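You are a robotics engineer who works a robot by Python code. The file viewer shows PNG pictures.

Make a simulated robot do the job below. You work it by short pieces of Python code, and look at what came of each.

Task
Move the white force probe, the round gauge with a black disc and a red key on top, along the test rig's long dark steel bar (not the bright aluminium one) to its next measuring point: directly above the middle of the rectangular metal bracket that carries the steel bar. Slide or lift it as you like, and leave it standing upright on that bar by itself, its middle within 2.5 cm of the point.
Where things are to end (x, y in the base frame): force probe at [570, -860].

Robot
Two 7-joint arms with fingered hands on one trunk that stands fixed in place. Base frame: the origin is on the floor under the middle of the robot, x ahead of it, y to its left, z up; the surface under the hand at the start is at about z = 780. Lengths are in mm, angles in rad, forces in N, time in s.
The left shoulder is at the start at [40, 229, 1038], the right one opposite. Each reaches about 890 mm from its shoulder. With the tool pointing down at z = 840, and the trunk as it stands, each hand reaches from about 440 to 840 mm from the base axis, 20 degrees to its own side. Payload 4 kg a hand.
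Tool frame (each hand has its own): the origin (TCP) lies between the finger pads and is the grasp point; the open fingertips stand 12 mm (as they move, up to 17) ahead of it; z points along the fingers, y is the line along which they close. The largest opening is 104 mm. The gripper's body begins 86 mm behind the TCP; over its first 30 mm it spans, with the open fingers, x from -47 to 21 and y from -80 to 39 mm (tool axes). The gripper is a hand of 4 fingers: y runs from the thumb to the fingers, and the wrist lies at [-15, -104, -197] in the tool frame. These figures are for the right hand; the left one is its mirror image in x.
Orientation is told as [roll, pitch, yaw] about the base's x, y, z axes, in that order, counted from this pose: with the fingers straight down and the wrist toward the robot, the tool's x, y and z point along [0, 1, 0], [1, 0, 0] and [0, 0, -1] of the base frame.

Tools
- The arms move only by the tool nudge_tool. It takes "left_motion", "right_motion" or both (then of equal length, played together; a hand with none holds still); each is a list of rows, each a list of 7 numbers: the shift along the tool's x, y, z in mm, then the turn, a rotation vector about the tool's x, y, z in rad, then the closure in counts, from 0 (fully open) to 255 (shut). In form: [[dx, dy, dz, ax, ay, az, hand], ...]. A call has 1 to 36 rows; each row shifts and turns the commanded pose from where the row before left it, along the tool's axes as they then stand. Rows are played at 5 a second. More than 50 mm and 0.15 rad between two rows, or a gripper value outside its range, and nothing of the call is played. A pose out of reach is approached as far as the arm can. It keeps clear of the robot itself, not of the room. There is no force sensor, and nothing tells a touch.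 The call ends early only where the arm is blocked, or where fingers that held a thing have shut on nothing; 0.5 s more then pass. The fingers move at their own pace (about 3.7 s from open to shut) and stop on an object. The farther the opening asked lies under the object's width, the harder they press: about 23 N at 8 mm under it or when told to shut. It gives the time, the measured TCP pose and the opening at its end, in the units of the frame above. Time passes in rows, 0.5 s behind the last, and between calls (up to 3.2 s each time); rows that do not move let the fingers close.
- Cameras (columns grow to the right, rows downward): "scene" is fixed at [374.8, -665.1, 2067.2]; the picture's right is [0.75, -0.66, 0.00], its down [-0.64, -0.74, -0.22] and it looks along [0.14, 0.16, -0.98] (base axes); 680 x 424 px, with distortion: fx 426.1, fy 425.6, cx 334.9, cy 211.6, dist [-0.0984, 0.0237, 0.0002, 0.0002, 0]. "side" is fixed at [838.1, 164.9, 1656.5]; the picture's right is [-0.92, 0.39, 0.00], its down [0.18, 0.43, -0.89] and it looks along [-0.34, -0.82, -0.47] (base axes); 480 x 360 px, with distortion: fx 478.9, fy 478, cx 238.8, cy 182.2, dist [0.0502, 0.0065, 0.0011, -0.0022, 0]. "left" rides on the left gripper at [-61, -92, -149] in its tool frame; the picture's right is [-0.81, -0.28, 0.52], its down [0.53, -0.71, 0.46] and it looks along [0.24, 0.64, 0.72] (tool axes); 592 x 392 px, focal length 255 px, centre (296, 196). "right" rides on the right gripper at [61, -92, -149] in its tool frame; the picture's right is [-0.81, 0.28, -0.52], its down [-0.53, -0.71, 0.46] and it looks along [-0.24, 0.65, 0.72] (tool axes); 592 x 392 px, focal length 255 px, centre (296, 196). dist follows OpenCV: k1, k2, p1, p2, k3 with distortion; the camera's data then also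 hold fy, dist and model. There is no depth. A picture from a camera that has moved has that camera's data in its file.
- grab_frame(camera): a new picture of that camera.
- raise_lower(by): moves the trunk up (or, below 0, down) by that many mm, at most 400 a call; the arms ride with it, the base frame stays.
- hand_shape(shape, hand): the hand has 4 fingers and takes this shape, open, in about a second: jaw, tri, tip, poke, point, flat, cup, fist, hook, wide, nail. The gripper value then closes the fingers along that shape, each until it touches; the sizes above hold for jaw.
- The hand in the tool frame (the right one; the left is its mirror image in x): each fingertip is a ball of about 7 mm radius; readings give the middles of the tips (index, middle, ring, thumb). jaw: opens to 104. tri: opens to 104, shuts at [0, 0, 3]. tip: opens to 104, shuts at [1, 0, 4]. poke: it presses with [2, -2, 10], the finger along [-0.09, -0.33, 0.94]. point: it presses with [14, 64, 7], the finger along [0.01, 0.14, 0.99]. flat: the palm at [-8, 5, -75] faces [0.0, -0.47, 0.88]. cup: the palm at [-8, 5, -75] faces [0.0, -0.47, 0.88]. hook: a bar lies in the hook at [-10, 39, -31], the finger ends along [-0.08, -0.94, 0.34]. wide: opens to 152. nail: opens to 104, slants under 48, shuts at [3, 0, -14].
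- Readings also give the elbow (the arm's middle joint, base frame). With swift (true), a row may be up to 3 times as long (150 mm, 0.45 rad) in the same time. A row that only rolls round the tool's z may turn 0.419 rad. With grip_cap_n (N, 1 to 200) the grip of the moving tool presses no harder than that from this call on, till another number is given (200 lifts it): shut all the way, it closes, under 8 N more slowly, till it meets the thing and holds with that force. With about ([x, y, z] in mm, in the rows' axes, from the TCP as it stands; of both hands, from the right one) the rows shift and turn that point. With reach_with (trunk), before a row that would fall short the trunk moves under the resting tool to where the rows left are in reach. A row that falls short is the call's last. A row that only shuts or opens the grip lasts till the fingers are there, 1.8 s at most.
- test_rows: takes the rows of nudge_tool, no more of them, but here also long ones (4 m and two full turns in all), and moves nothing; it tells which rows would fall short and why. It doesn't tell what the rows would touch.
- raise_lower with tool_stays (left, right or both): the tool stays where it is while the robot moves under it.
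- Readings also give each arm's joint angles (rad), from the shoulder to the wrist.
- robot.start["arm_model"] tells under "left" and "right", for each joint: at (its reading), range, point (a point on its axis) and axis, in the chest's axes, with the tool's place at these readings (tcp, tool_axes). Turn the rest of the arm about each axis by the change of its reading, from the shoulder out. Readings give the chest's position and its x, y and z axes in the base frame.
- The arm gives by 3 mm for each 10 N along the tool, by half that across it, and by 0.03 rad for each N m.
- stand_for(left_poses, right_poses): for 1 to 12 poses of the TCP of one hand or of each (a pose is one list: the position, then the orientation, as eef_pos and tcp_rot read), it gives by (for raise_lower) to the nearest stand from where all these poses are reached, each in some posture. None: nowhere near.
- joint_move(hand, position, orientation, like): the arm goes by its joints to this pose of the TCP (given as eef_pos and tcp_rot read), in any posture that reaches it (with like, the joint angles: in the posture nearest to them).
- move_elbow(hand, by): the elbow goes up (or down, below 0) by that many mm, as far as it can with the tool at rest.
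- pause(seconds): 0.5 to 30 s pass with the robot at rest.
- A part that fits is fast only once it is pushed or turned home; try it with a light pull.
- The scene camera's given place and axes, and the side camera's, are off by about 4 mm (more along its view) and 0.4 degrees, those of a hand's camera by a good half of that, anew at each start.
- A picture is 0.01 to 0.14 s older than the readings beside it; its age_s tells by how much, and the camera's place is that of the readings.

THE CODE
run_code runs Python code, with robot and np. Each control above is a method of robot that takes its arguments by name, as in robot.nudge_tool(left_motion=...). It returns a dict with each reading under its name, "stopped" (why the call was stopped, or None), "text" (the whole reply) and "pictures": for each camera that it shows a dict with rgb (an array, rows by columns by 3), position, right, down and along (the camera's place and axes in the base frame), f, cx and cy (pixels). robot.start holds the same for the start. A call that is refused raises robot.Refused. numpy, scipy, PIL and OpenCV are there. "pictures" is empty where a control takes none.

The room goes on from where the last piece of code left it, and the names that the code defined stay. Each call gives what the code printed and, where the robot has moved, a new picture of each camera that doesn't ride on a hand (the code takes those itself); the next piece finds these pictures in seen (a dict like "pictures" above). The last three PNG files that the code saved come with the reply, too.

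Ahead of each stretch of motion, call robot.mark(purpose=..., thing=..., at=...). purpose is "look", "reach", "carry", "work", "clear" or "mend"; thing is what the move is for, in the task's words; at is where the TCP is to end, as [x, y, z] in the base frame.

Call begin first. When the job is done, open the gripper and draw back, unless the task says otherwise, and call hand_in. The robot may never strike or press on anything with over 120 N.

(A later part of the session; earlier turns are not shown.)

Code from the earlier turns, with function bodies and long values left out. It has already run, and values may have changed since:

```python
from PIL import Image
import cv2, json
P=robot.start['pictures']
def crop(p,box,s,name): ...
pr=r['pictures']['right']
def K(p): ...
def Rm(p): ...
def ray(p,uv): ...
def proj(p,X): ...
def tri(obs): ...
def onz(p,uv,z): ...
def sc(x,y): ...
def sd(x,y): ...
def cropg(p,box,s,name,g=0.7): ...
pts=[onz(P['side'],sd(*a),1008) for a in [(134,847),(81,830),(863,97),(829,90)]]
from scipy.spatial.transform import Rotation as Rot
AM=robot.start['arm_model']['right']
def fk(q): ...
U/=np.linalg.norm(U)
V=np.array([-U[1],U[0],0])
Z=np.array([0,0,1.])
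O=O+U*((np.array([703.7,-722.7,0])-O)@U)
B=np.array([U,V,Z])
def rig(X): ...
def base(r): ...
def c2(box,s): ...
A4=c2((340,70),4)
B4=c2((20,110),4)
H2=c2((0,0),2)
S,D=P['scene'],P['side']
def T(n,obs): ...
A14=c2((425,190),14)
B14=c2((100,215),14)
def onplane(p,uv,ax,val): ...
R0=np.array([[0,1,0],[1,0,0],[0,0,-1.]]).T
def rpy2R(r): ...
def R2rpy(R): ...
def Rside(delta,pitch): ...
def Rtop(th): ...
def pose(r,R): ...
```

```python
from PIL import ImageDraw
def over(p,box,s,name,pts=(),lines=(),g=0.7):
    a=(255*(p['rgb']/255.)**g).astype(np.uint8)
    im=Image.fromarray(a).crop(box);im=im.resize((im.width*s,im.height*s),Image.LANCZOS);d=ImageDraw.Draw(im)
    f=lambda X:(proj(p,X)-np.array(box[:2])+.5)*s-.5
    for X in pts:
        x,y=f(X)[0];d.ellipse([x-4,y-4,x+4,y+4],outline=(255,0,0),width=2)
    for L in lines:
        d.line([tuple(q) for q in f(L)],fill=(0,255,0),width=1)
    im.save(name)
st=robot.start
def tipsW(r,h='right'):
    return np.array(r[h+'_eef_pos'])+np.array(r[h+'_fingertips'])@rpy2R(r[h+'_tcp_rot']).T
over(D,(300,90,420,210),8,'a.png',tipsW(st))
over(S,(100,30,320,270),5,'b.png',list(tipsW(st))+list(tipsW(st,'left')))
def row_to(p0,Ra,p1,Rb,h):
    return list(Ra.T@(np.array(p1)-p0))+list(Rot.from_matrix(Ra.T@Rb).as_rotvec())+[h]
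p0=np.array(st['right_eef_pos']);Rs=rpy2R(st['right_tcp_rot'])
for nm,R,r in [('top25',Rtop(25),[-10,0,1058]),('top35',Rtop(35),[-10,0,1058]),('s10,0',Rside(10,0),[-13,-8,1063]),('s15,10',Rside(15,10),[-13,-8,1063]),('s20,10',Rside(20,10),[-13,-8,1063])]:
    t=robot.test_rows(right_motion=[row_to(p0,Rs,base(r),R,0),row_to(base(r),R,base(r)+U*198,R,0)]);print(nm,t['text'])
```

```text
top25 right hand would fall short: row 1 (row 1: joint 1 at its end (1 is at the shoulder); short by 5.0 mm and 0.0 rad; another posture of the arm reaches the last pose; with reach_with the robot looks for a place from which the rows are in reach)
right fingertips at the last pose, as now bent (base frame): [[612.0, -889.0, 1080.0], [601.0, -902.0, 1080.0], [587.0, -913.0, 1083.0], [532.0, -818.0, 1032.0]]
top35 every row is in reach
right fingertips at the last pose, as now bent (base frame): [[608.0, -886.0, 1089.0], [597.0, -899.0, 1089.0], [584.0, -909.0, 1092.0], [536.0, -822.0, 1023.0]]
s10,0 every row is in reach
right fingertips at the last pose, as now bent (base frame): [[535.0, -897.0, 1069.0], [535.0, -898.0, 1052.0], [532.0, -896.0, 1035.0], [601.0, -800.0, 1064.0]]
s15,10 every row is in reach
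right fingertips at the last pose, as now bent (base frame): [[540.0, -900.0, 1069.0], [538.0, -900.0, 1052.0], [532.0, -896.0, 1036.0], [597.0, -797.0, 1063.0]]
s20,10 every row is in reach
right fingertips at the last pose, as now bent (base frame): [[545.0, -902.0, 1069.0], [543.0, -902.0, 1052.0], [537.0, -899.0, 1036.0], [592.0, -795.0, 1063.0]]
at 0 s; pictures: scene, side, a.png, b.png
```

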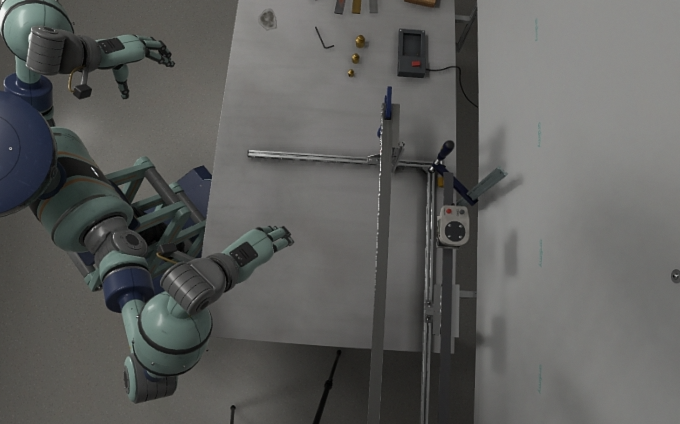

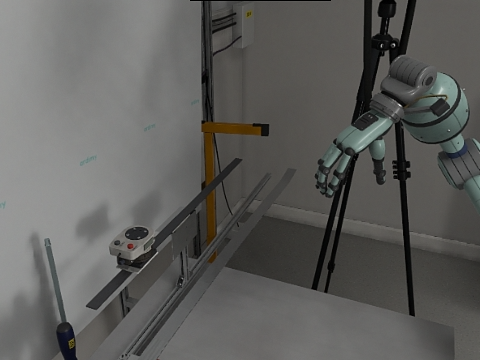

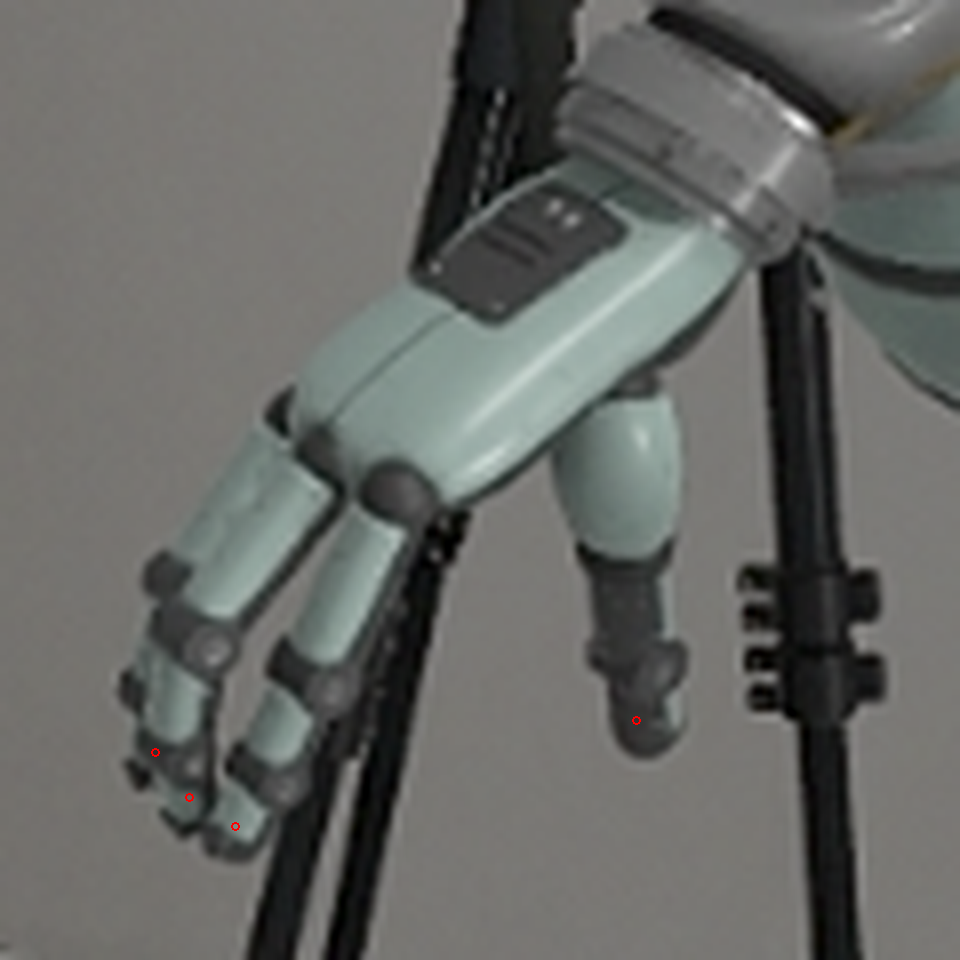

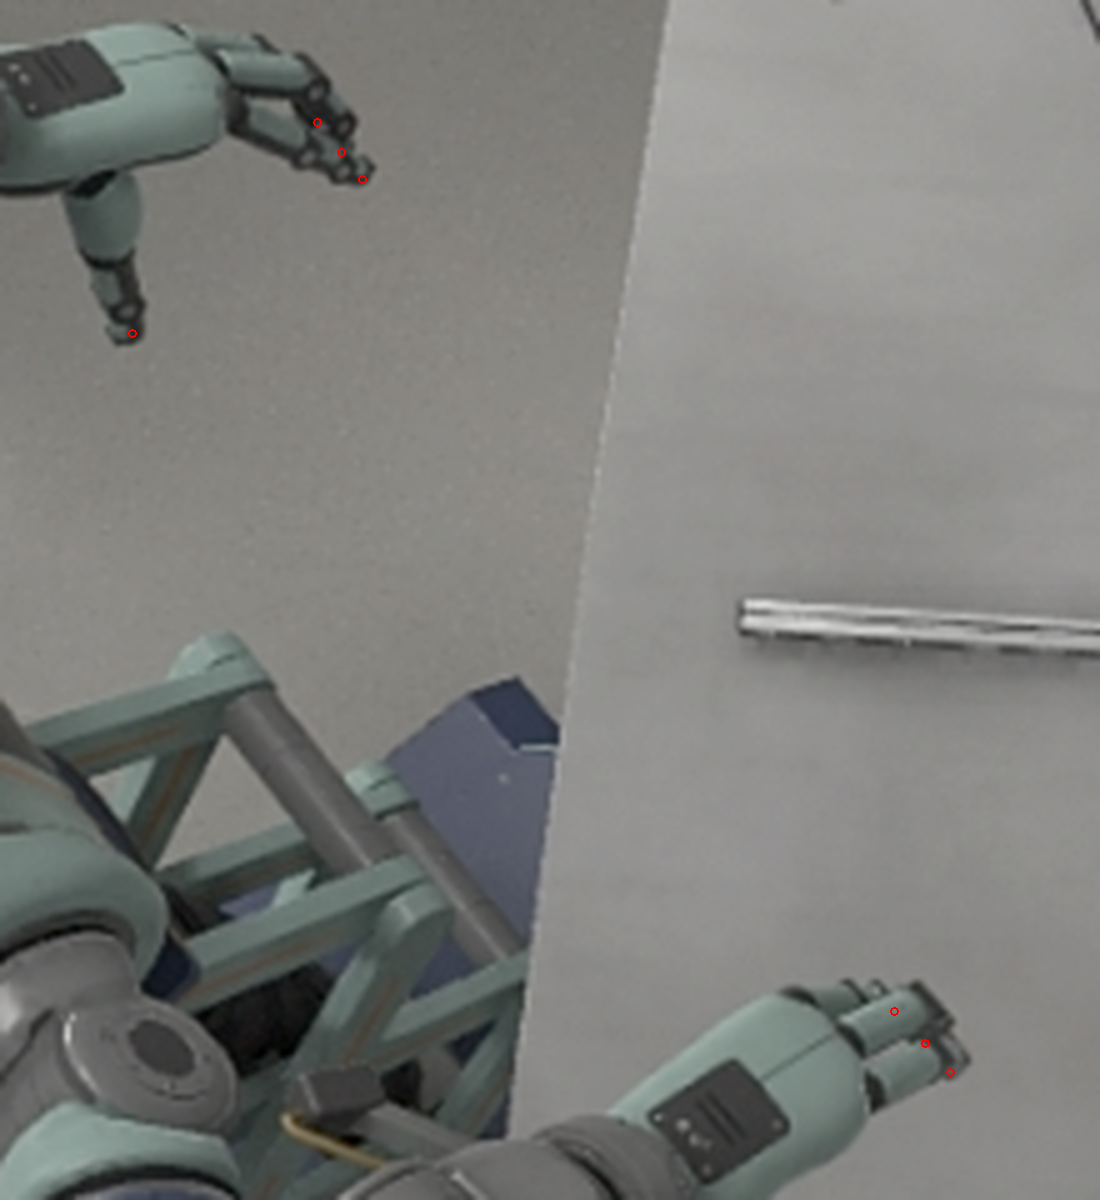

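```python
for nm,R,r in [('top%d'%a,Rtop(a),[-10,0,1058]) for a in (10,15,20)]+[('s%d,%d'%a,Rside(*a),[-13,-5,1063]) for a in [(0,0),(0,15),(5,0),(5,15),(10,15),(10,30),(15,30)]]+[('s10,10 +%d'%a,Rside(10,10),[-13,a,1063]) for a in (0,10,20,30)]:
    t=robot.test_rows(right_motion=[row_to(p0,Rs,base(r),R,0)]);w=base(r)+R@[-15,-104,-197];print(nm,rig(w),np.linalg.norm(w-[40,-229,1038]).round(),t['text'].split('\n')[0])
from scipy.ndimage import map_coordinates
def rect(p,z,ur,vr,s=4,g=.7):
    us=np.arange(ur[0],ur[1],1/s);vs=np.arange(vr[1],vr[0],-1/s)
    uu,vv=np.meshgrid(us,vs);X=base(np.stack([uu.ravel(),vv.ravel(),np.full(uu.size,z)],1))
    uv=proj(p,X).reshape(len(vs),len(us),2).astype(np.float32)
    a=cv2.remap(p['rgb'],uv[...,0],uv[...,1],cv2.INTER_CUBIC)
    return (255*(a/255.)**g).astype(np.uint8)
a=rect(S,1008,(-200,400),(-60,60),2);b=rect(D,1008,(-200,400),(-60,60),2)
Image.fromarray(np.vstack([a,b])).save('a.png')
def edges(p,u0,u1,z=1008):
    a=rect(p,z,(u0,u1),(-25,25),4,1).astype(float).mean((1,2));vs=np.arange(25,-25,-.25)
    g=np.abs(np.gradient(a));out=[]
    for c in (12,-12):
        m=np.abs(vs-c)<6;i=np.argmax(g*m);w=g*(np.abs(vs-vs[i])<2.1);out.append((w*vs).sum()/w.sum())
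    return np.array(out)
for u0 in [-160,-130,-100,50,90,130,160,190,220,260,300,350]:
    print(u0,edges(S,u0,u0+25),edges(D,u0,u0+25))
print(rig(S['position']),rig(D['position']))
```

```text
top10 [   5.  -136.6 1233.9] 718.0 right hand would fall short: row 1 (row 1: the arm is stretched; short by 75.0 mm and 0.14 rad; no clear posture reaches the last pose from here; with reach_with the robot looks for a place from which the rows are in reach)
top15 [   5.  -151.4 1221.4] 701.0 right hand would fall short: row 1 (row 1: the arm is stretched; short by 51.0 mm and 0.087 rad; no clear posture reaches the last pose from here; with reach_with the robot looks for a place from which the rows are in reach)
top20 [   5.  -165.1 1207.5] 684.0 right hand would fall short: row 1 (row 1: joint 1 at its end (1 is at the shoulder); short by 26.0 mm and 0.052 rad; the last pose is in reach with the trunk moved by 100.0 mm; with reach_with the robot looks for a place from which the rows are in reach)
s0,0 [-117. -202. 1048.] 660.0 every row is in reach
s0,15 [-117.  -199.2 1099.5] 665.0 right hand would fall short: row 1 (row 1: joint 1, 2, 7 at its end (1 is at the shoulder); short by 14.0 mm and 0.07 rad; another posture of the arm reaches the last pose; with reach_with the robot looks for a place from which the rows are in reach)
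s5,0 [ -99.4 -210.3 1048. ] 646.0 every row is in reach
s5,15 [ -99.7 -207.5 1099.5] 651.0 right hand would fall short: row 1 (row 1: joint 1, 7 at its end (1 is at the shoulder); short by 8.0 mm and 0.035 rad; another posture of the arm reaches the last pose; with reach_with the robot looks for a place from which the rows are in reach)
s10,15 [ -81.7 -214.3 1099.5] 639.0 every row is in reach
s10,30 [ -84.5 -198.5 1148.5] 661.0 right hand would fall short: row 1 (row 1: joint 1, 2 at its end (1 is at the shoulder); short by 3.0 mm and 0.017 rad; another posture of the arm reaches the last pose; with reach_with the robot looks for a place from which the rows are in reach)
s15,30 [ -67.4 -204.  1148.5] 651.0 every row is in reach
s10,10 +0 [ -81.3 -211.7 1082.4] 640.0 every row is in reach
s10,10 +10 [ -81.3 -201.7 1082.4] 649.0 every row is in reach
s10,10 +20 [ -81.3 -191.7 1082.4] 659.0 every row is in reach
s10,10 +30 [ -81.3 -181.7 1082.4] 668.0 right hand would fall short: row 1 (row 1: joint 1, 7 at its end (1 is at the shoulder); short by 29.0 mm and 0.14 rad; no clear posture reaches the last pose from here; with reach_with the robot looks for a place from which the rows are in reach)
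-160 [ 12.8 -17.9] [ 15.  -12.3]
-130 [ 12.  -12.4] [ 14.8 -12.3]
-100 [ 12.1 -12.7] [ 14.5 -12.8]
50 [ 12.5 -13.1] [ 18.4 -13.9]
90 [ 12. -13.] [ 12.6 -14.9]
130 [ 11.9 -13.1] [ 12.1 -14.8]
160 [ 11.8 -13.7] [ 11.9 -14.8]
190 [ 11.6 -13.8] [ 11.3 -14.9]
220 [ 11.4 -14.6] [ 10.9 -18.2]
260 [ 11.9 -13.5] [ 10.5 -16.4]
300 [ 11.2 -12.7] [ 10. -18.]
350 [ 16.8 -15. ] [ 12.  -17.8]
[ 191.1 -273.3 2067.2] [-724.2 -530.  1656.5]
at 0 s; pictures: scene, side, a.png
```

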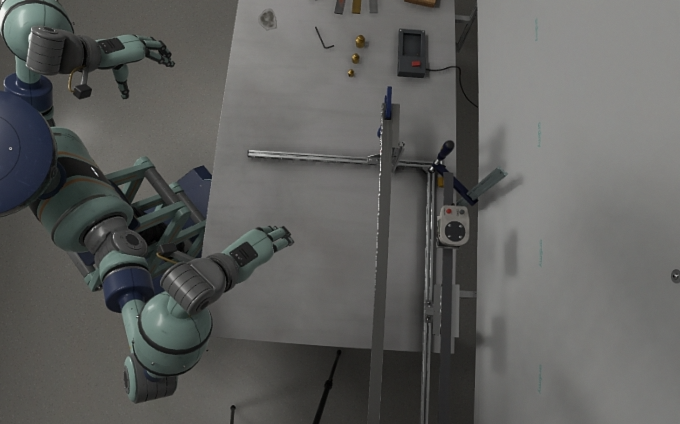

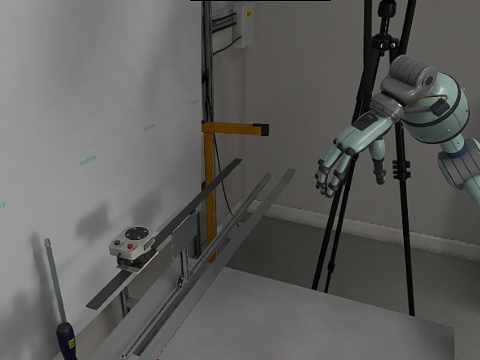

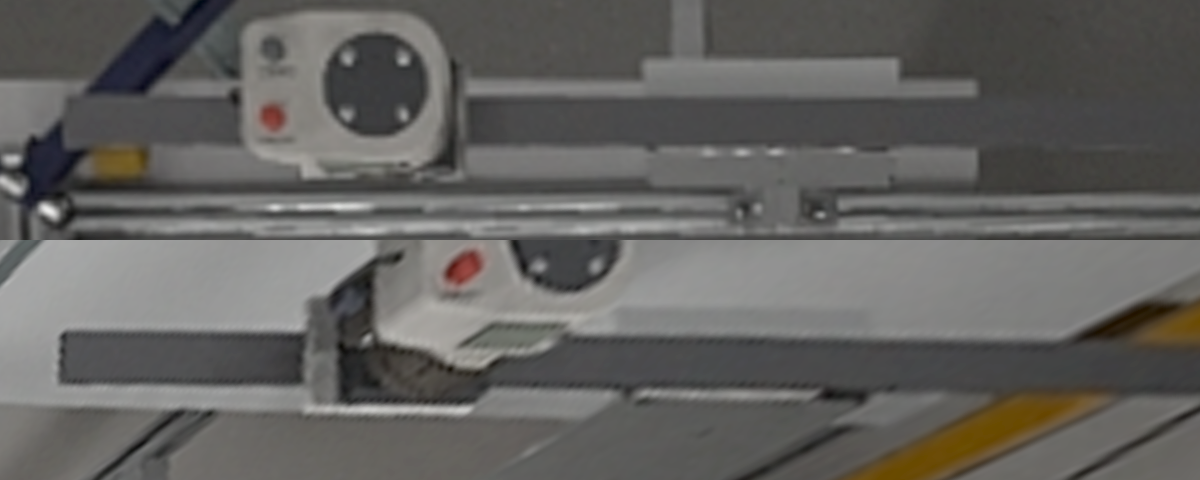

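```python
Rc=Rot.from_rotvec([0,0.0255,0]).as_matrix();Tc=Rc@np.array([0,0,1038.2])
def fkw(q,dz=0):
    t,R,pp=fk(q);return Rc@t+Tc+[0,0,dz],Rc@R,pp@Rc.T+Tc+[0,0,dz]
q0=np.array(st['right_joint angles']);t,R,pp=fkw(q0);print(t,pp)
ax6=Rc@np.array(AM['axis'][5])
pts=list(pp)+[pp[5]+ax6*k for k in (50,100)]
over(D,(300,30,480,230),5,'a.png',pts);over(S,(70,200,300,424),4,'b.png',pts)
cropg(pr,(220,40,420,392),4,'c.png')
print(tri([(S,(175,330)),(D,(443,108))]))
for a in [(585,960),(700,800),(820,630),(960,440),(1106,239)]:
    print('alu near edge',onplane(D,B4(*a),1,-178))
for a in [(820,115),(1000,74),(1180,40)]:
    print('alu near edge L',onplane(P['left'],H2(*a),1,-178))
for a in [(570,290),(637,447),(770,780)]:
    print('alu near edge R',onplane(pr,H2(*a),1,-178))
```

```text
[ 324.7 -488.8 1231. ] [[  52.8 -157.9 1037.9]
 [  52.8 -228.9 1037.9]
 [  31.9 -321.1 1079.7]
 [   4.5 -531.5 1198.2]
 [  69.8 -540.9 1280.5]
 [ 220.5 -503.6 1428.4]
 [ 253.6 -503.6 1384.5]]
(array([ 134.2, -513.6, 1344. ]), [array([-8. ,  0.1]), array([-7.2,  1.6])])
alu near edge [-196.6 -178.   993.2]
alu near edge [ -84.1 -178.   989.6]
alu near edge [  64.5 -178.   987. ]
alu near edge [ 297.3 -178.   976.4]
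alu near edge [ 651.7 -178.   963.5]
alu near edge L [-346.3 -178.   999.6]
alu near edge L [-184.  -178.  1003.5]
alu near edge L [ -69.6 -178.   999.9]
alu near edge R [-156.1 -178.   994. ]
alu near edge R [  40.3 -178.   990.2]
alu near edge R [ 360.1 -178.   973.1]
at 0 s; pictures: a.png, b.png, c.png
```

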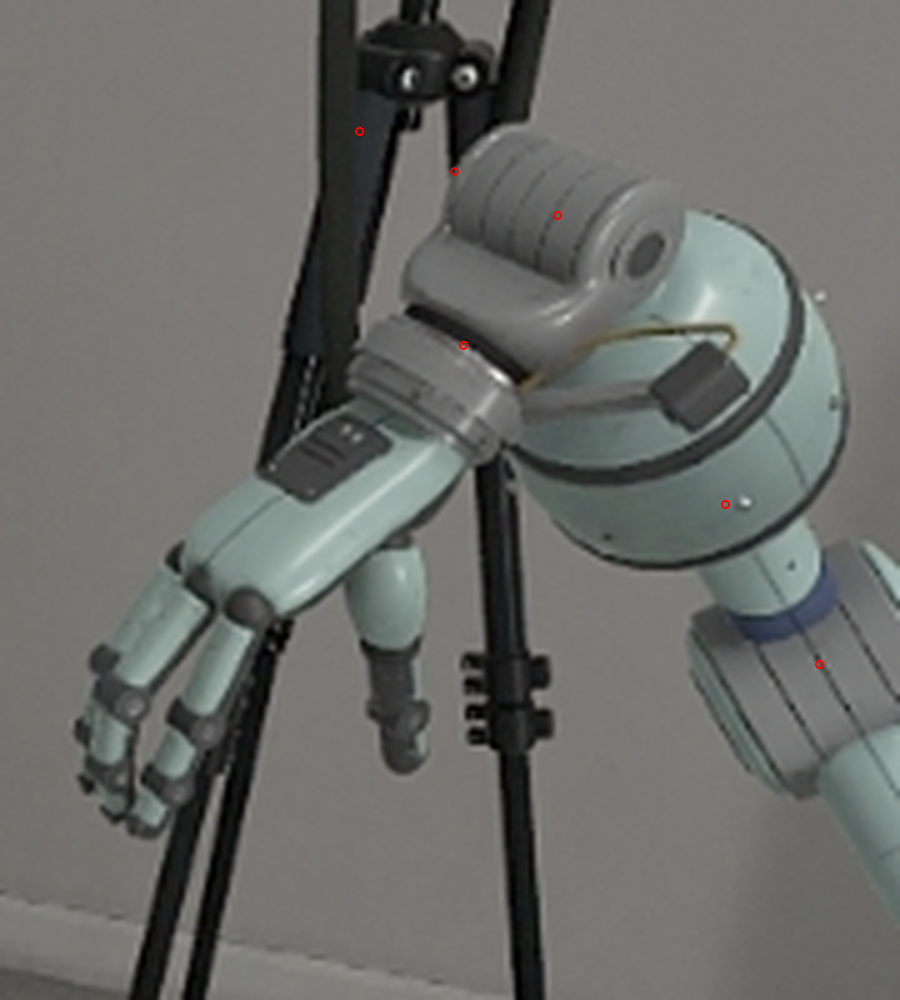

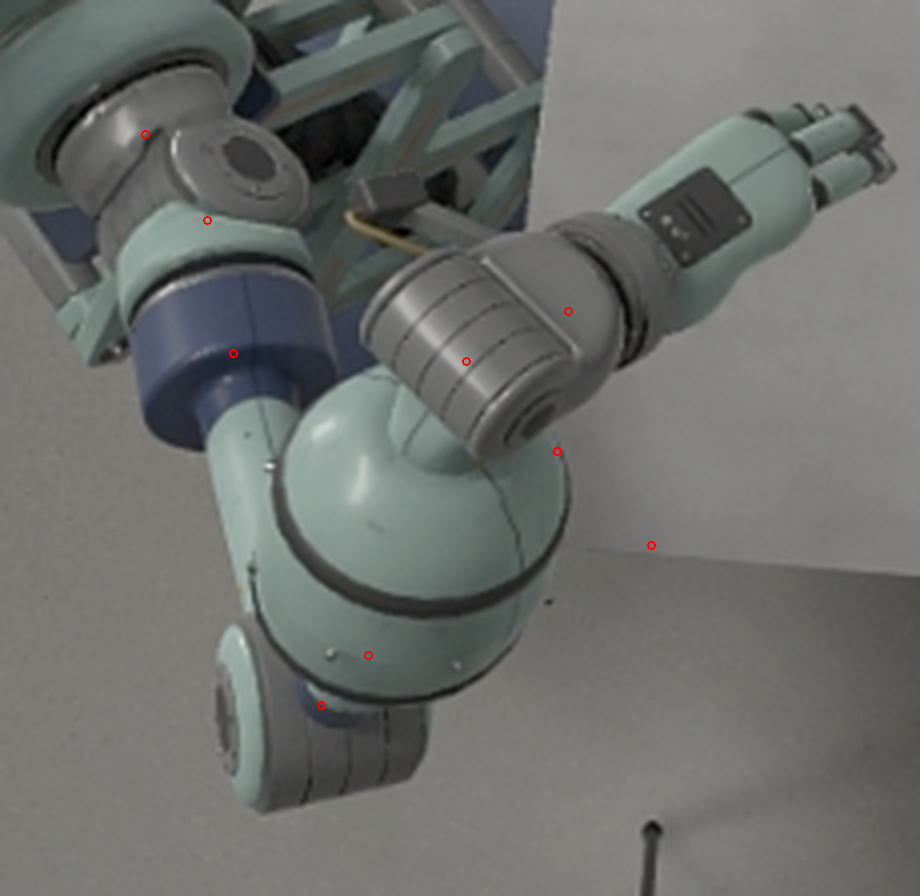

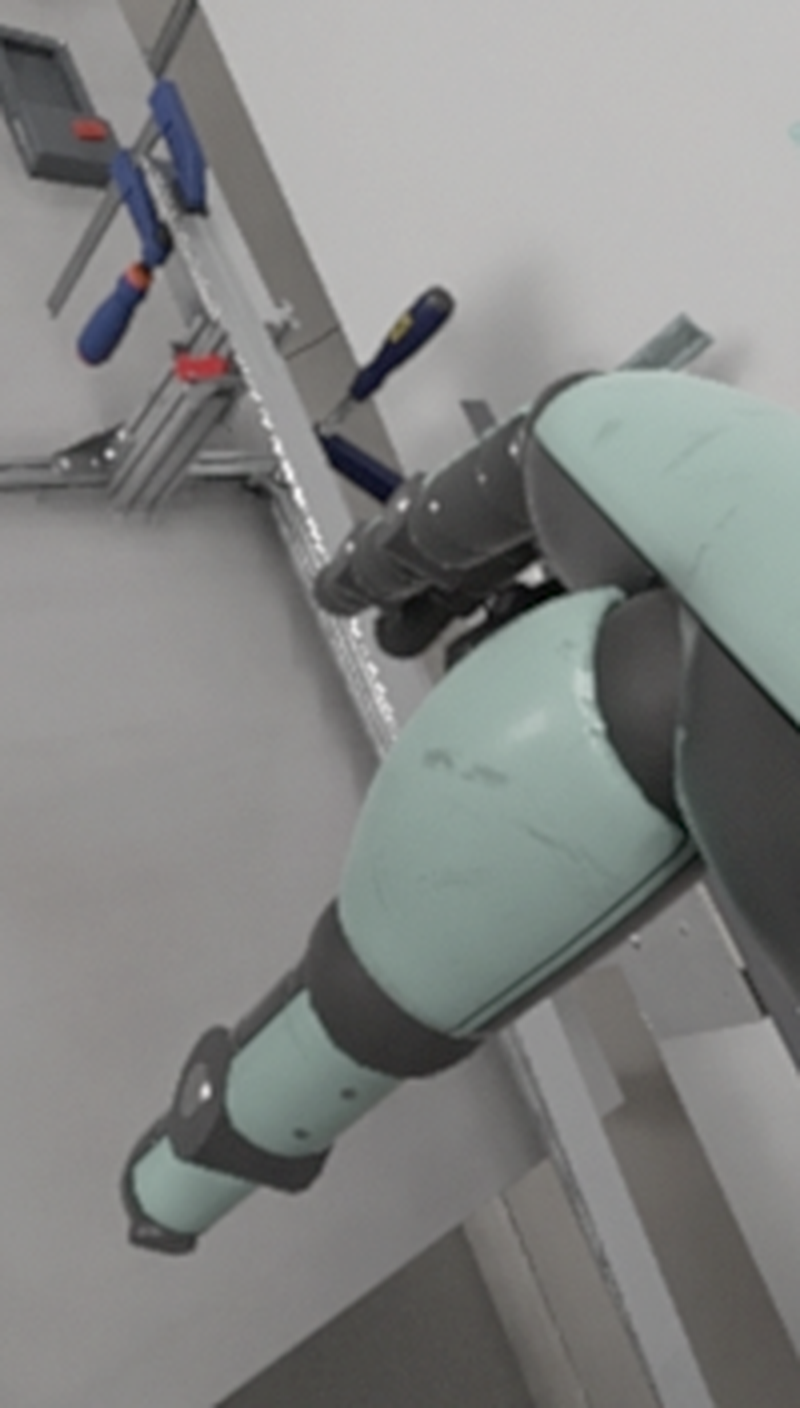

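```python
from scipy.optimize import least_squares
rng=np.array(AM['range'])
def ik(p,R,qi,w=2.):
    def f(q):
        t,Rq,_=fkw(q);return np.r_[t-p,300*Rot.from_matrix(R.T@Rq).as_rotvec(),w*(q-qi)]
    s=least_squares(f,np.clip(qi,rng[:,0]+1e-3,rng[:,1]-1e-3),bounds=(rng[:,0],rng[:,1]));return s.x,np.linalg.norm(s.fun[:6])
Rg=Rside(9,12);G=base([-13,-8,1064]);PRE=G-85*Rg[:,2]+Z*15
print(rig(PRE))
rs=np.random.RandomState(0);sol=[]
for i in range(60):
    q,e=ik(G,Rg,rs.uniform(rng[:,0],rng[:,1]),.3)
    if e<1: sol.append(q)
sol.sort(key=lambda q:np.abs(q-q0).sum())
for q in sol[:30]: print(q.round(2).tolist(),np.abs(q-q0).sum().round(1),rig(fkw(q)[2][3]))
```

```text
[   0.   -90.1 1096.7]
[1.25, 0.34, 0.38, 0.87, 1.98, 0.96, -0.95] 7.1 [ -21.8 -499.   958.5]
[1.28, 0.28, 0.52, 0.87, 1.85, 0.89, -0.98] 7.4 [ -37.9 -504.8  964.4]
[1.3, 0.24, 0.61, 0.87, 1.76, 0.84, -1.0] 7.6 [ -48.3 -508.7  970. ]
[-1.01, 2.54, 0.22, 0.87, 1.05, -1.01, -3.0] 7.7 [  59.5 -490.4 1162.6]
[-1.01, 2.54, 0.22, 0.87, 1.05, -1.01, -3.0] 7.7 [  59.4 -490.4 1162.6]
[-1.01, 2.54, 0.22, 0.87, 1.05, -1.01, -3.0] 7.7 [  59.4 -490.4 1162.6]
[-1.0, 2.57, 0.15, 0.87, 1.11, -0.99, -2.99] 7.7 [  53.2 -492.8 1165.9]
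[-1.0, 2.57, 0.15, 0.87, 1.11, -0.99, -2.99] 7.7 [  53.2 -492.8 1165.9]
[1.34, 0.2, 0.74, 0.87, 1.63, 0.78, -1.01] 7.9 [ -60.8 -513.6  979. ]
[1.38, 0.16, 0.87, 0.87, 1.5, 0.71, -1.01] 8.2 [ -72.1 -518.3  990.3]
[1.39, 0.15, 0.9, 0.87, 1.47, 0.7, -1.01] 8.2 [ -74.2 -519.2  992.9]
[1.43, 0.12, 1.01, 0.87, 1.34, 0.65, -0.99] 8.5 [ -82.  -522.8 1003.8]
[1.34, 0.78, -0.76, 0.87, 2.86, 1.28, -0.55] 8.5 [  88.3 -466.3  997.9]
[1.34, 0.78, -0.76, 0.87, 2.86, 1.28, -0.55] 8.5 [  88.3 -466.3  997.9]
[1.34, 0.78, -0.76, 0.87, 2.86, 1.28, -0.55] 8.5 [  88.2 -466.3  997.9]
[1.23, 0.62, -0.27, 0.87, -0.62, -1.2, 2.4] 8.9 [  51.5 -475.7  966.8]
[1.21, 0.54, -0.07, 0.87, -0.78, -1.14, 2.33] 8.9 [  30.9 -481.7  958.7]
[1.27, 0.7, -0.48, 0.87, -0.47, -1.24, 2.49] 9.0 [  69.8 -470.7  978.7]
[1.25, 0.33, 0.42, 0.87, -1.2, -0.94, 2.18] 9.3 [ -26.3 -500.6  959.7]
[1.44, 0.83, -1.03, 0.87, -0.11, -1.3, 2.69] 9.3 [ 100.9 -464.  1018.4]
[1.26, 0.31, 0.46, 0.87, -1.24, -0.92, 2.17] 9.4 [ -31.8 -502.6  961.7]
[1.5, 0.85, -1.18, 0.87, -0.02, -1.3, 2.74] 9.5 [ 105.6 -463.5 1029.9]
[1.52, 0.86, -1.22, 0.87, 0.0, -1.3, 2.75] 9.5 [ 106.7 -463.4 1033.1]
[-1.0, 2.57, 0.15, 0.87, -2.04, 0.99, 0.16] 9.7 [  53.2 -492.7 1165.8]
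[-1.0, 2.57, 0.15, 0.87, -2.04, 0.99, 0.16] 9.7 [  53.2 -492.7 1165.8]
[1.72, 0.05, 1.67, 0.87, 0.29, 0.41, -0.56] 9.9 [ -96.6 -534.5 1082. ]
[1.36, 0.18, 0.81, 0.87, -1.58, -0.75, 2.13] 10.4 [ -66.6 -516.   984.4]
[1.84, 0.08, 1.93, 0.87, 2.86, -0.41, 2.91] 10.5 [ -86.8 -534.1 1113.1]
[1.84, 0.08, 1.93, 0.87, 2.86, -0.41, 2.91] 10.5 [ -86.8 -534.1 1113.1]
[1.84, 0.08, 1.93, 0.87, 2.86, -0.41, 2.91] 10.5 [ -86.8 -534.1 1113.1]
at 0 s; pictures: none, as the robot has not moved
```

```python
for qi in ([1.2,0.55,-0.1,0.87,2.35,1.15,-0.8],[1.25,0.34,0.38,0.87,1.98,0.96,-0.95]):
  for back,up in ((100,20),):
    PRE=G-back*Rg[:,2]+Z*up
    qg,e=ik(G,Rg,np.array(qi));qp,e2=ik(PRE,Rg,qg);qe,e3=ik(G+U*198,Rg,qg)
    print(rig(PRE),qp.round(2).tolist(),qg.round(2).tolist(),qe.round(2).tolist(),e,e2,e3)
    for s in np.linspace(0,1,11):
        t,R,pp=fkw(q0+(qp-q0)*s);d=(PRE-p0)/np.linalg.norm(PRE-p0)
        print(round(s,1),rig(t),'off',np.linalg.norm(np.cross(t-p0,d)).round(),'wrist',rig(pp[5]),'elbow',rig(pp[3]))
```

```text
[   2.3 -104.6 1104.8] [1.0, 0.57, 0.0, 1.45, 2.47, 1.46, -1.07] [1.21, 0.55, -0.09, 0.87, 2.37, 1.14, -0.81] [0.93, 0.85, 0.18, 1.11, 2.7, 1.04, -1.05] 0.0005746212059898751 0.021591738380537864 0.02459219006066403
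0.0 [ 101.4 -433.1 1231. ] off 0.0 wrist [ 185.3 -496.6 1428.4] elbow [ 357.5 -630.1 1198.2]
0.1 [  56.3 -390.5 1246.2] off 45.0 wrist [ 211.2 -458.7 1392.4] elbow [ 361.8 -604.3 1154.6]
0.2 [  24.6 -353.5 1279.9] off 94.0 wrist [ 224.8 -422.2 1352.2] elbow [ 356.9 -579.5 1110.9]
0.3 [  13.6 -317.3 1321.2] off 141.0 wrist [ 225.4 -388.2 1310.2] elbow [ 342.8 -556.4 1068.6]
0.4 [  23.6 -278.1 1356.6] off 179.0 wrist [ 213.1 -357.7 1268.5] elbow [ 320.1 -535.6 1029.1]
0.5 [  48.1 -234.1 1373.8] off 205.0 wrist [ 188.3 -331.9 1229.6] elbow [ 289.4 -517.6  993.5]
0.6 [  75.6 -186.9 1364.1] off 214.0 wrist [ 152.  -312.  1195.2] elbow [ 251.7 -503.3  963. ]
0.7 [  92.9 -141.8 1325.5] off 201.0 wrist [ 105.9 -299.3 1167.2] elbow [ 208.2 -493.2  938.4]
0.8 [  89.  -107.  1262.3] off 161.0 wrist [  52.  -294.8 1146.8] elbow [ 160.2 -488.1  920.1]
0.9 [  58.3  -91.8 1184.5] off 93.0 wrist [  -7.6 -299.6 1134.7] elbow [ 109.3 -488.5  908.6]
1.0 [   2.3 -104.6 1104.8] off 0.0 wrist [ -70.2 -314.5 1131.2] elbow [  57.1 -494.7  903.7]
[   2.3 -104.6 1104.8] [1.08, 0.22, 0.41, 1.45, 2.12, 1.17, -1.33] [1.25, 0.34, 0.38, 0.87, 1.98, 0.96, -0.95] [1.07, 0.59, 0.57, 1.11, 2.41, 0.87, -1.35] 7.59821058790067e-05 0.02430400450036113 0.029209212722273847
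0.0 [ 101.4 -433.1 1231. ] off 0.0 wrist [ 185.3 -496.6 1428.4] elbow [ 357.5 -630.1 1198.2]
0.1 [  63.  -390.5 1249.3] off 43.0 wrist [ 219.3 -461.5 1392.7] elbow [ 361.6 -599.  1145.2]
0.2 [  38.2 -354.5 1286. ] off 92.0 wrist [ 239.6 -426.4 1351.5] elbow [ 352.4 -569.8 1092.4]
0.3 [  34.5 -320.9 1329.7] off 140.0 wrist [ 245.2 -392.4 1307.4] elbow [ 330.3 -543.6 1042.2]
0.4 [  52.1 -285.4 1366.4] off 181.0 wrist [ 235.7 -360.9 1263.4] elbow [ 296.1 -521.4  996.9]
0.5 [  83.8 -244.9 1383.3] off 210.0 wrist [ 211.4 -333.5 1222.3] elbow [ 251.6 -504.4  958.5]
0.6 [ 116.4 -199.8 1371.7] off 223.0 wrist [ 173.5 -311.7 1186.6] elbow [ 198.6 -493.7  928.4]
0.7 [ 134.4 -154.1 1329.9] off 214.0 wrist [ 123.7 -297.3 1158.4] elbow [ 139.7 -490.4  907.6]
0.8 [ 124.5 -116.  1263.4] off 175.0 wrist [  64.5 -292.1 1139.3] elbow [  77.4 -495.2  896.4]
0.9 [  79.8  -96.  1183.7] off 103.0 wrist [  -1.2 -297.4 1130.1] elbow [  14.6 -508.9  894.6]
1.0 [   2.3 -104.6 1104.8] off 0.0 wrist [ -70.2 -314.5 1131.2] elbow [ -45.9 -531.6  901.6]
at 0 s; pictures: none, as the robot has not moved
```

```python
for qi in ([1.21,0.54,-0.07,0.87,-0.78,-1.14,2.33],[1.27,0.7,-0.48,0.87,-0.47,-1.24,2.49]):
  for back,up in ((100,20),):
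    PRE=G-back*Rg[:,2]+Z*up
    qg,e=ik(G,Rg,np.array(qi));qp,e2=ik(PRE,Rg,qg);qe,e3=ik(G+U*198,Rg,qg)
    print(rig(PRE),qp.round(2).tolist(),qg.round(2).tolist(),qe.round(2).tolist(),e,e2,e3)
    for s in np.linspace(0,1,11):
        t,R,pp=fkw(q0+(qp-q0)*s);d=(PRE-p0)/np.linalg.norm(PRE-p0)
        tips=t+np.array([[6,86,-13],[-28,86,-13],[0,-84,-13]])@R.T
        print(round(s,1),rig(t),'off',np.linalg.norm(np.cross(t-p0,d)).round(),'wrist',rig(pp[5]),'elbow',rig(pp[3]),'low tip',rig(tips[tips[:,2].argmin()]))
```

```text
[   2.3 -104.6 1104.8] [1.0, 0.56, 0.02, 1.45, -0.69, -1.45, 2.06] [1.21, 0.54, -0.07, 0.87, -0.78, -1.14, 2.33] [0.93, 0.84, 0.19, 1.11, -0.45, -1.03, 2.08] 0.00016149494161631347 0.021592260118522843 0.024532806220384812
0.0 [ 101.4 -433.1 1231. ] off 0.0 wrist [ 185.3 -496.6 1428.4] elbow [ 357.5 -630.1 1198.2] low tip [  36.5 -376.4 1243.9]
0.1 [ 125.2 -368.  1207. ] off 42.0 wrist [ 211.4 -458.7 1392.4] elbow [ 361.8 -604.1 1154.3] low tip [ 166.3 -442.2 1212.7]
0.2 [ 143.4 -306.5 1179.1] off 78.0 wrist [ 225.1 -422.3 1352.2] elbow [ 356.7 -579.2 1110.3] low tip [ 163.6 -389.1 1179.9]
0.3 [ 154.9 -250.1 1149.1] off 107.0 wrist [ 225.9 -388.2 1310. ] elbow [ 342.5 -556.  1067.7] low tip [ 153.3 -335.1 1147.3]
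0.4 [ 158.4 -200.2 1119.5] off 126.0 wrist [ 213.6 -357.7 1268.3] elbow [ 319.4 -535.  1027.9] low tip [ 136.4 -282.3 1116.9]
0.5 [ 153.2 -158.  1093.2] off 136.0 wrist [ 188.8 -331.9 1229.3] elbow [ 288.3 -517.1  992.2] low tip [ 113.5 -233.2 1090.9]
0.6 [ 138.9 -124.8 1073.3] off 135.0 wrist [ 152.5 -312.  1194.9] elbow [ 250.1 -502.9  961.6] low tip [  84.8 -190.3 1071.6]
0.7 [ 115.8 -101.6 1062.6] off 120.0 wrist [ 106.3 -299.2 1166.9] elbow [ 206.1 -493.1  936.9] low tip [ 203.8  -77.3 1059.3]
0.8 [  84.5  -89.6 1063.6] off 93.0 wrist [  52.3 -294.8 1146.5] elbow [ 157.7 -488.3  918.7] low tip [ 174.7  -78.5 1053.8]
0.9 [  46.1  -90.1 1077.5] off 53.0 wrist [  -7.4 -299.6 1134.5] elbow [ 106.3 -489.   907.3] low tip [ 135.9  -89.  1060.6]
1.0 [   2.3 -104.6 1104.8] off 0.0 wrist [ -70.1 -314.6 1131.2] elbow [  53.8 -495.7  902.6] low tip [  90.1 -109.5 1080.1]
[   2.3 -104.6 1104.8] [1.07, 0.85, -0.39, 1.45, -0.36, -1.61, 2.34] [1.27, 0.7, -0.48, 0.87, -0.47, -1.24, 2.49] [0.96, 1.11, -0.29, 1.11, -0.15, -1.12, 2.4] 0.00012177675568873852 0.02150256531473769 0.026603765926945966
0.0 [ 101.4 -433.1 1231. ] off 0.0 wrist [ 185.3 -496.6 1428.4] elbow [ 357.5 -630.1 1198.2] low tip [  36.5 -376.4 1243.9]
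0.1 [ 127.4 -374.5 1201.6] off 44.0 wrist [ 208.  -458.1 1392.7] elbow [ 362.8 -609.6 1161.4] low tip [ 166.5 -449.3 1211.7]
0.2 [ 147.3 -319.3 1167.9] off 81.0 wrist [ 219.2 -421.5 1353.4] elbow [ 361.  -589.  1124.8] low tip [ 163.7 -402.2 1177. ]
0.3 [ 159.9 -268.2 1132.8] off 113.0 wrist [ 218.2 -387.8 1312.6] elbow [ 352.  -568.8 1089.4] low tip [ 200.4 -186.7 1140.5]
0.4 [ 164.3 -222.  1099.4] off 135.0 wrist [ 205.  -357.9 1272.3] elbow [ 336.1 -549.2 1056.4] low tip [ 225.  -153.9 1104. ]
0.5 [ 159.9 -181.4 1071.1] off 148.0 wrist [ 180.1 -332.7 1234.6] elbow [ 313.8 -530.9 1026.5] low tip [ 235.2 -129.7 1073. ]
0.6 [ 146.3 -147.2 1051.5] off 148.0 wrist [ 144.6 -313.4 1201.2] elbow [ 285.5 -514.3 1000.6] low tip [ 230.9 -112.6 1050.9]
0.7 [ 123.4 -120.5 1043.5] off 134.0 wrist [  99.9 -301.  1173.4] elbow [ 252.1 -500.   979.3] low tip [ 212.7 -101.7 1039.6]
0.8 [  91.2 -102.8 1049.3] off 105.0 wrist [  47.7 -296.6 1152.2] elbow [ 214.5 -488.5  963.1] low tip [ 182.   -96.9 1040.6]
0.9 [  50.4  -96.5 1069.9] off 60.0 wrist [  -9.7 -300.9 1138.2] elbow [ 173.6 -480.5  952.2] low tip [ 140.4  -98.9 1054.2]
1.0 [   2.3 -104.6 1104.8] off 0.0 wrist [ -70.1 -314.6 1131.2] elbow [ 130.4 -476.3  946.6] low tip [  90.1 -109.4 1080.1]
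at 0 s; pictures: none, as the robot has not moved
```

```python
PRE=base([4,-120,1140])
qp,e2=ik(PRE,Rg,np.array([1.05,0.62,-0.1,1.45,-0.6,-1.48,2.15]));print(qp.round(2).tolist(),e2)
print([rig(fkw(q0+(qp-q0)*s)[0]) for s in (.6,.7,.8,.9)])
robot.mark(purpose='reach',thing='force probe',at=list(G))
r=robot.hand_shape(shape='wide',hand='right');print(r['right_fingertips'])
r=robot.joint_move(hand='right',position=list(PRE),orientation=list(R2rpy(Rg)),like=list(qp));print(r['text'])
print(rig(r['right_eef_pos']))
h1=robot.grab_frame(camera='right')['pictures']['right'];r1=r
cropg(h1,(0,0,592,392),2,'a.png')
```

```text
[1.07, 0.64, -0.1, 1.49, -0.59, -1.56, 2.06] 0.0028307087983295834
[array([ 137.6, -140.2, 1080.6]), array([ 113.8, -116.9, 1076. ]), array([  82.5, -104.5, 1083.9]), array([  45.3, -104.8, 1105.4])]
[[5.7, 81.0, -13.1], [-11.7, 79.9, -10.9], [-27.5, 79.2, -14.4], [0.1, -81.9, -13.7]]
time: 5.7
left_eef_pos: [380.7, -50.3, 1265.1]
left_tcp_rot: [0.003, -0.001, 0.001]
left_gripper_width: 103.6
left_shape: jaw
left_fingertips: [[-6.3, 58.0, 3.8], [10.8, 58.8, 3.6], [28.0, 59.0, 0.3], [-0.1, -59.3, 2.0]]
left_joint angles: [2.454, 0.119, -1.253, 1.381, 1.738, -1.948, 1.33]
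left_elbow: [251.9, 242.1, 1310.0]
right_eef_pos: [614.3, -639.6, 1139.7]
right_tcp_rot: [1.356, -0.001, -2.196]
right_gripper_width: 151.6
right_shape: wide
right_fingertips: [[6.3, 82.0, -14.3], [-11.1, 83.0, -13.5], [-27.9, 83.5, -17.1], [0.2, -83.7, -15.4]]
right_joint angles: [-0.904, 2.068, 1.023, 1.492, 0.456, -1.637, 2.957]
right_elbow: [197.2, -520.1, 1139.2]
trunk travel left (down, up): [-243.0, 264.0]
chest position: [14.0, 0.3, 1037.7]
chest axes: [[0.9999, 0.0001, -0.0134], [-0.0001, 1.0, 0.0001], [0.0134, -0.0001, 0.9999]]
[   4.1 -121.5 1139.7]
at 6 s; pictures: scene, side, a.png
```

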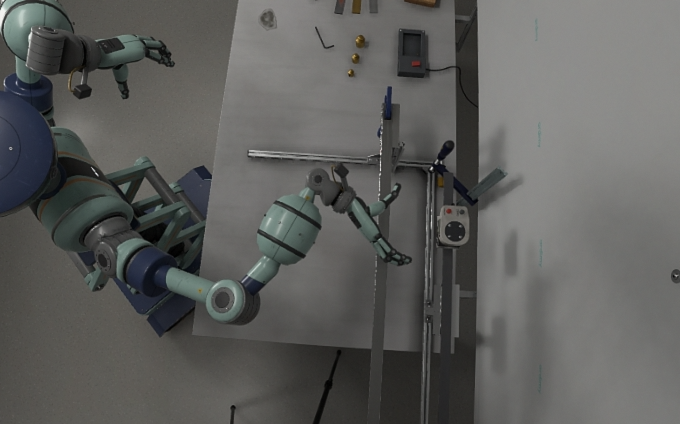

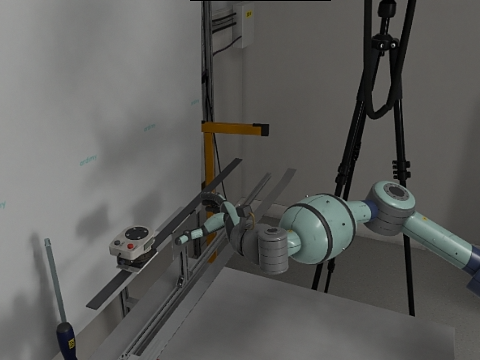

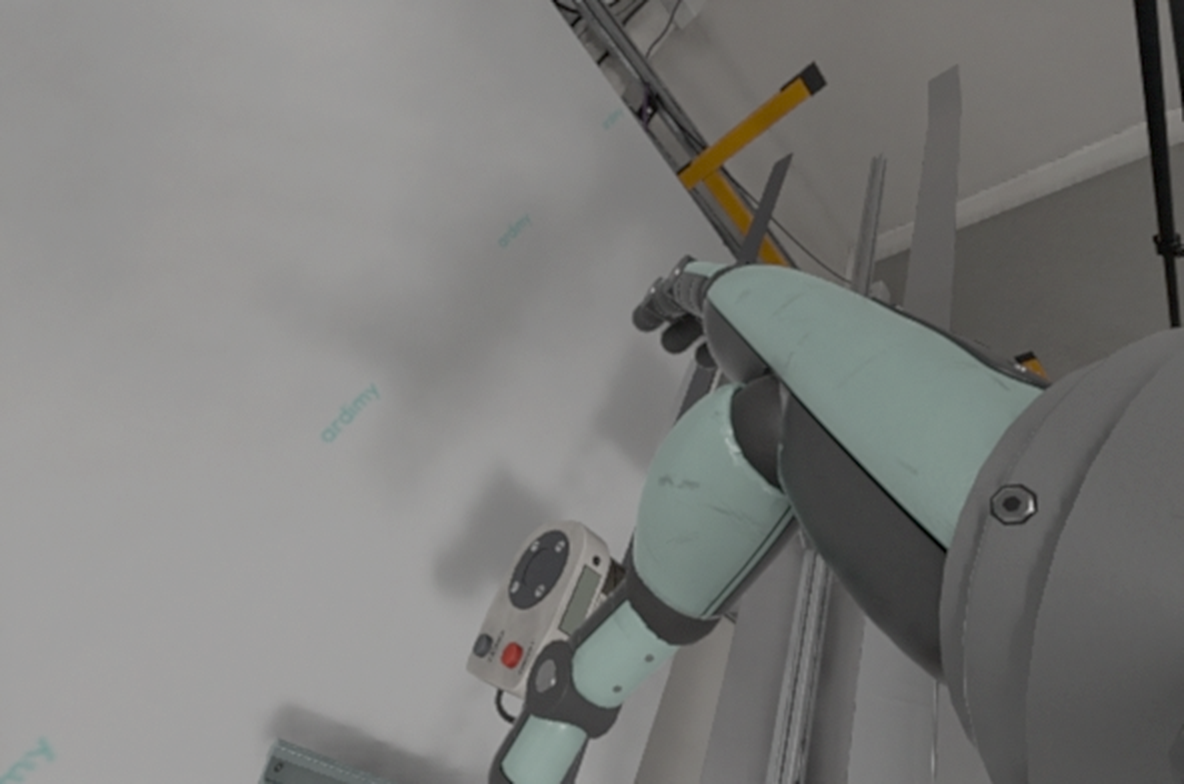

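```python
S1,D1=seen['scene'],seen['side']
red=np.array([725.9,-677.2,1077.2]);grey=np.array([748.9,-699.9,1077.1]);disc=np.array([703.7,-722.7,1074.7])
ol=[(-62,-24),(-62,24),(-56,31),(-30,35),(12,35),(25,28),(33,15),(35,0),(33,-15),(25,-28),(12,-35),(-30,-35),(-56,-31),(-62,-24)]
def outl(z,du=0,dv=0): return base([(a+du,b+dv,z) for a,b in ol])
over(h1,(220,245,340,385),8,'a.png',[red,grey,disc],[outl(1073)])
cropg(h1,(220,245,340,385),8,'b.png')
over(S1,(320,160,480,280),7,'c.png',tipsW(r1))
p1=np.array(r1['right_eef_pos']);R1=rpy2R(r1['right_tcp_rot'])
for d,p in [(9,12),(7,10),(12,12)]:
    R=Rside(d,p)
    t=robot.test_rows(right_motion=[row_to(p1,R1,G,R,0),row_to(G,R,G+U*198,R,0)]);print(d,p,t['text'].split('\n')[0])
```

```text
9 12 right hand would fall short: row 1, 2 (row 1: joint 1, 7 at its end (1 is at the shoulder); short by 43.0 mm and 0.0 rad; another posture of the arm reaches the last pose; with reach_with the robot looks for a place from which the rows are in reach)
7 10 right hand would fall short: row 1, 2 (row 1: joint 1, 7 at its end (1 is at the shoulder); short by 58.0 mm and 0.035 rad; another posture of the arm reaches the last pose; with reach_with the robot looks for a place from which the rows are in reach)
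12 12 right hand would fall short: row 1, 2 (row 1: joint 1, 7 at its end (1 is at the shoulder); short by 35.0 mm and 0.017 rad; another posture of the arm reaches the last pose; with reach_with the robot looks for a place from which the rows are in reach)
at 6 s; pictures: scene, side, a.png, b.png, c.png
```

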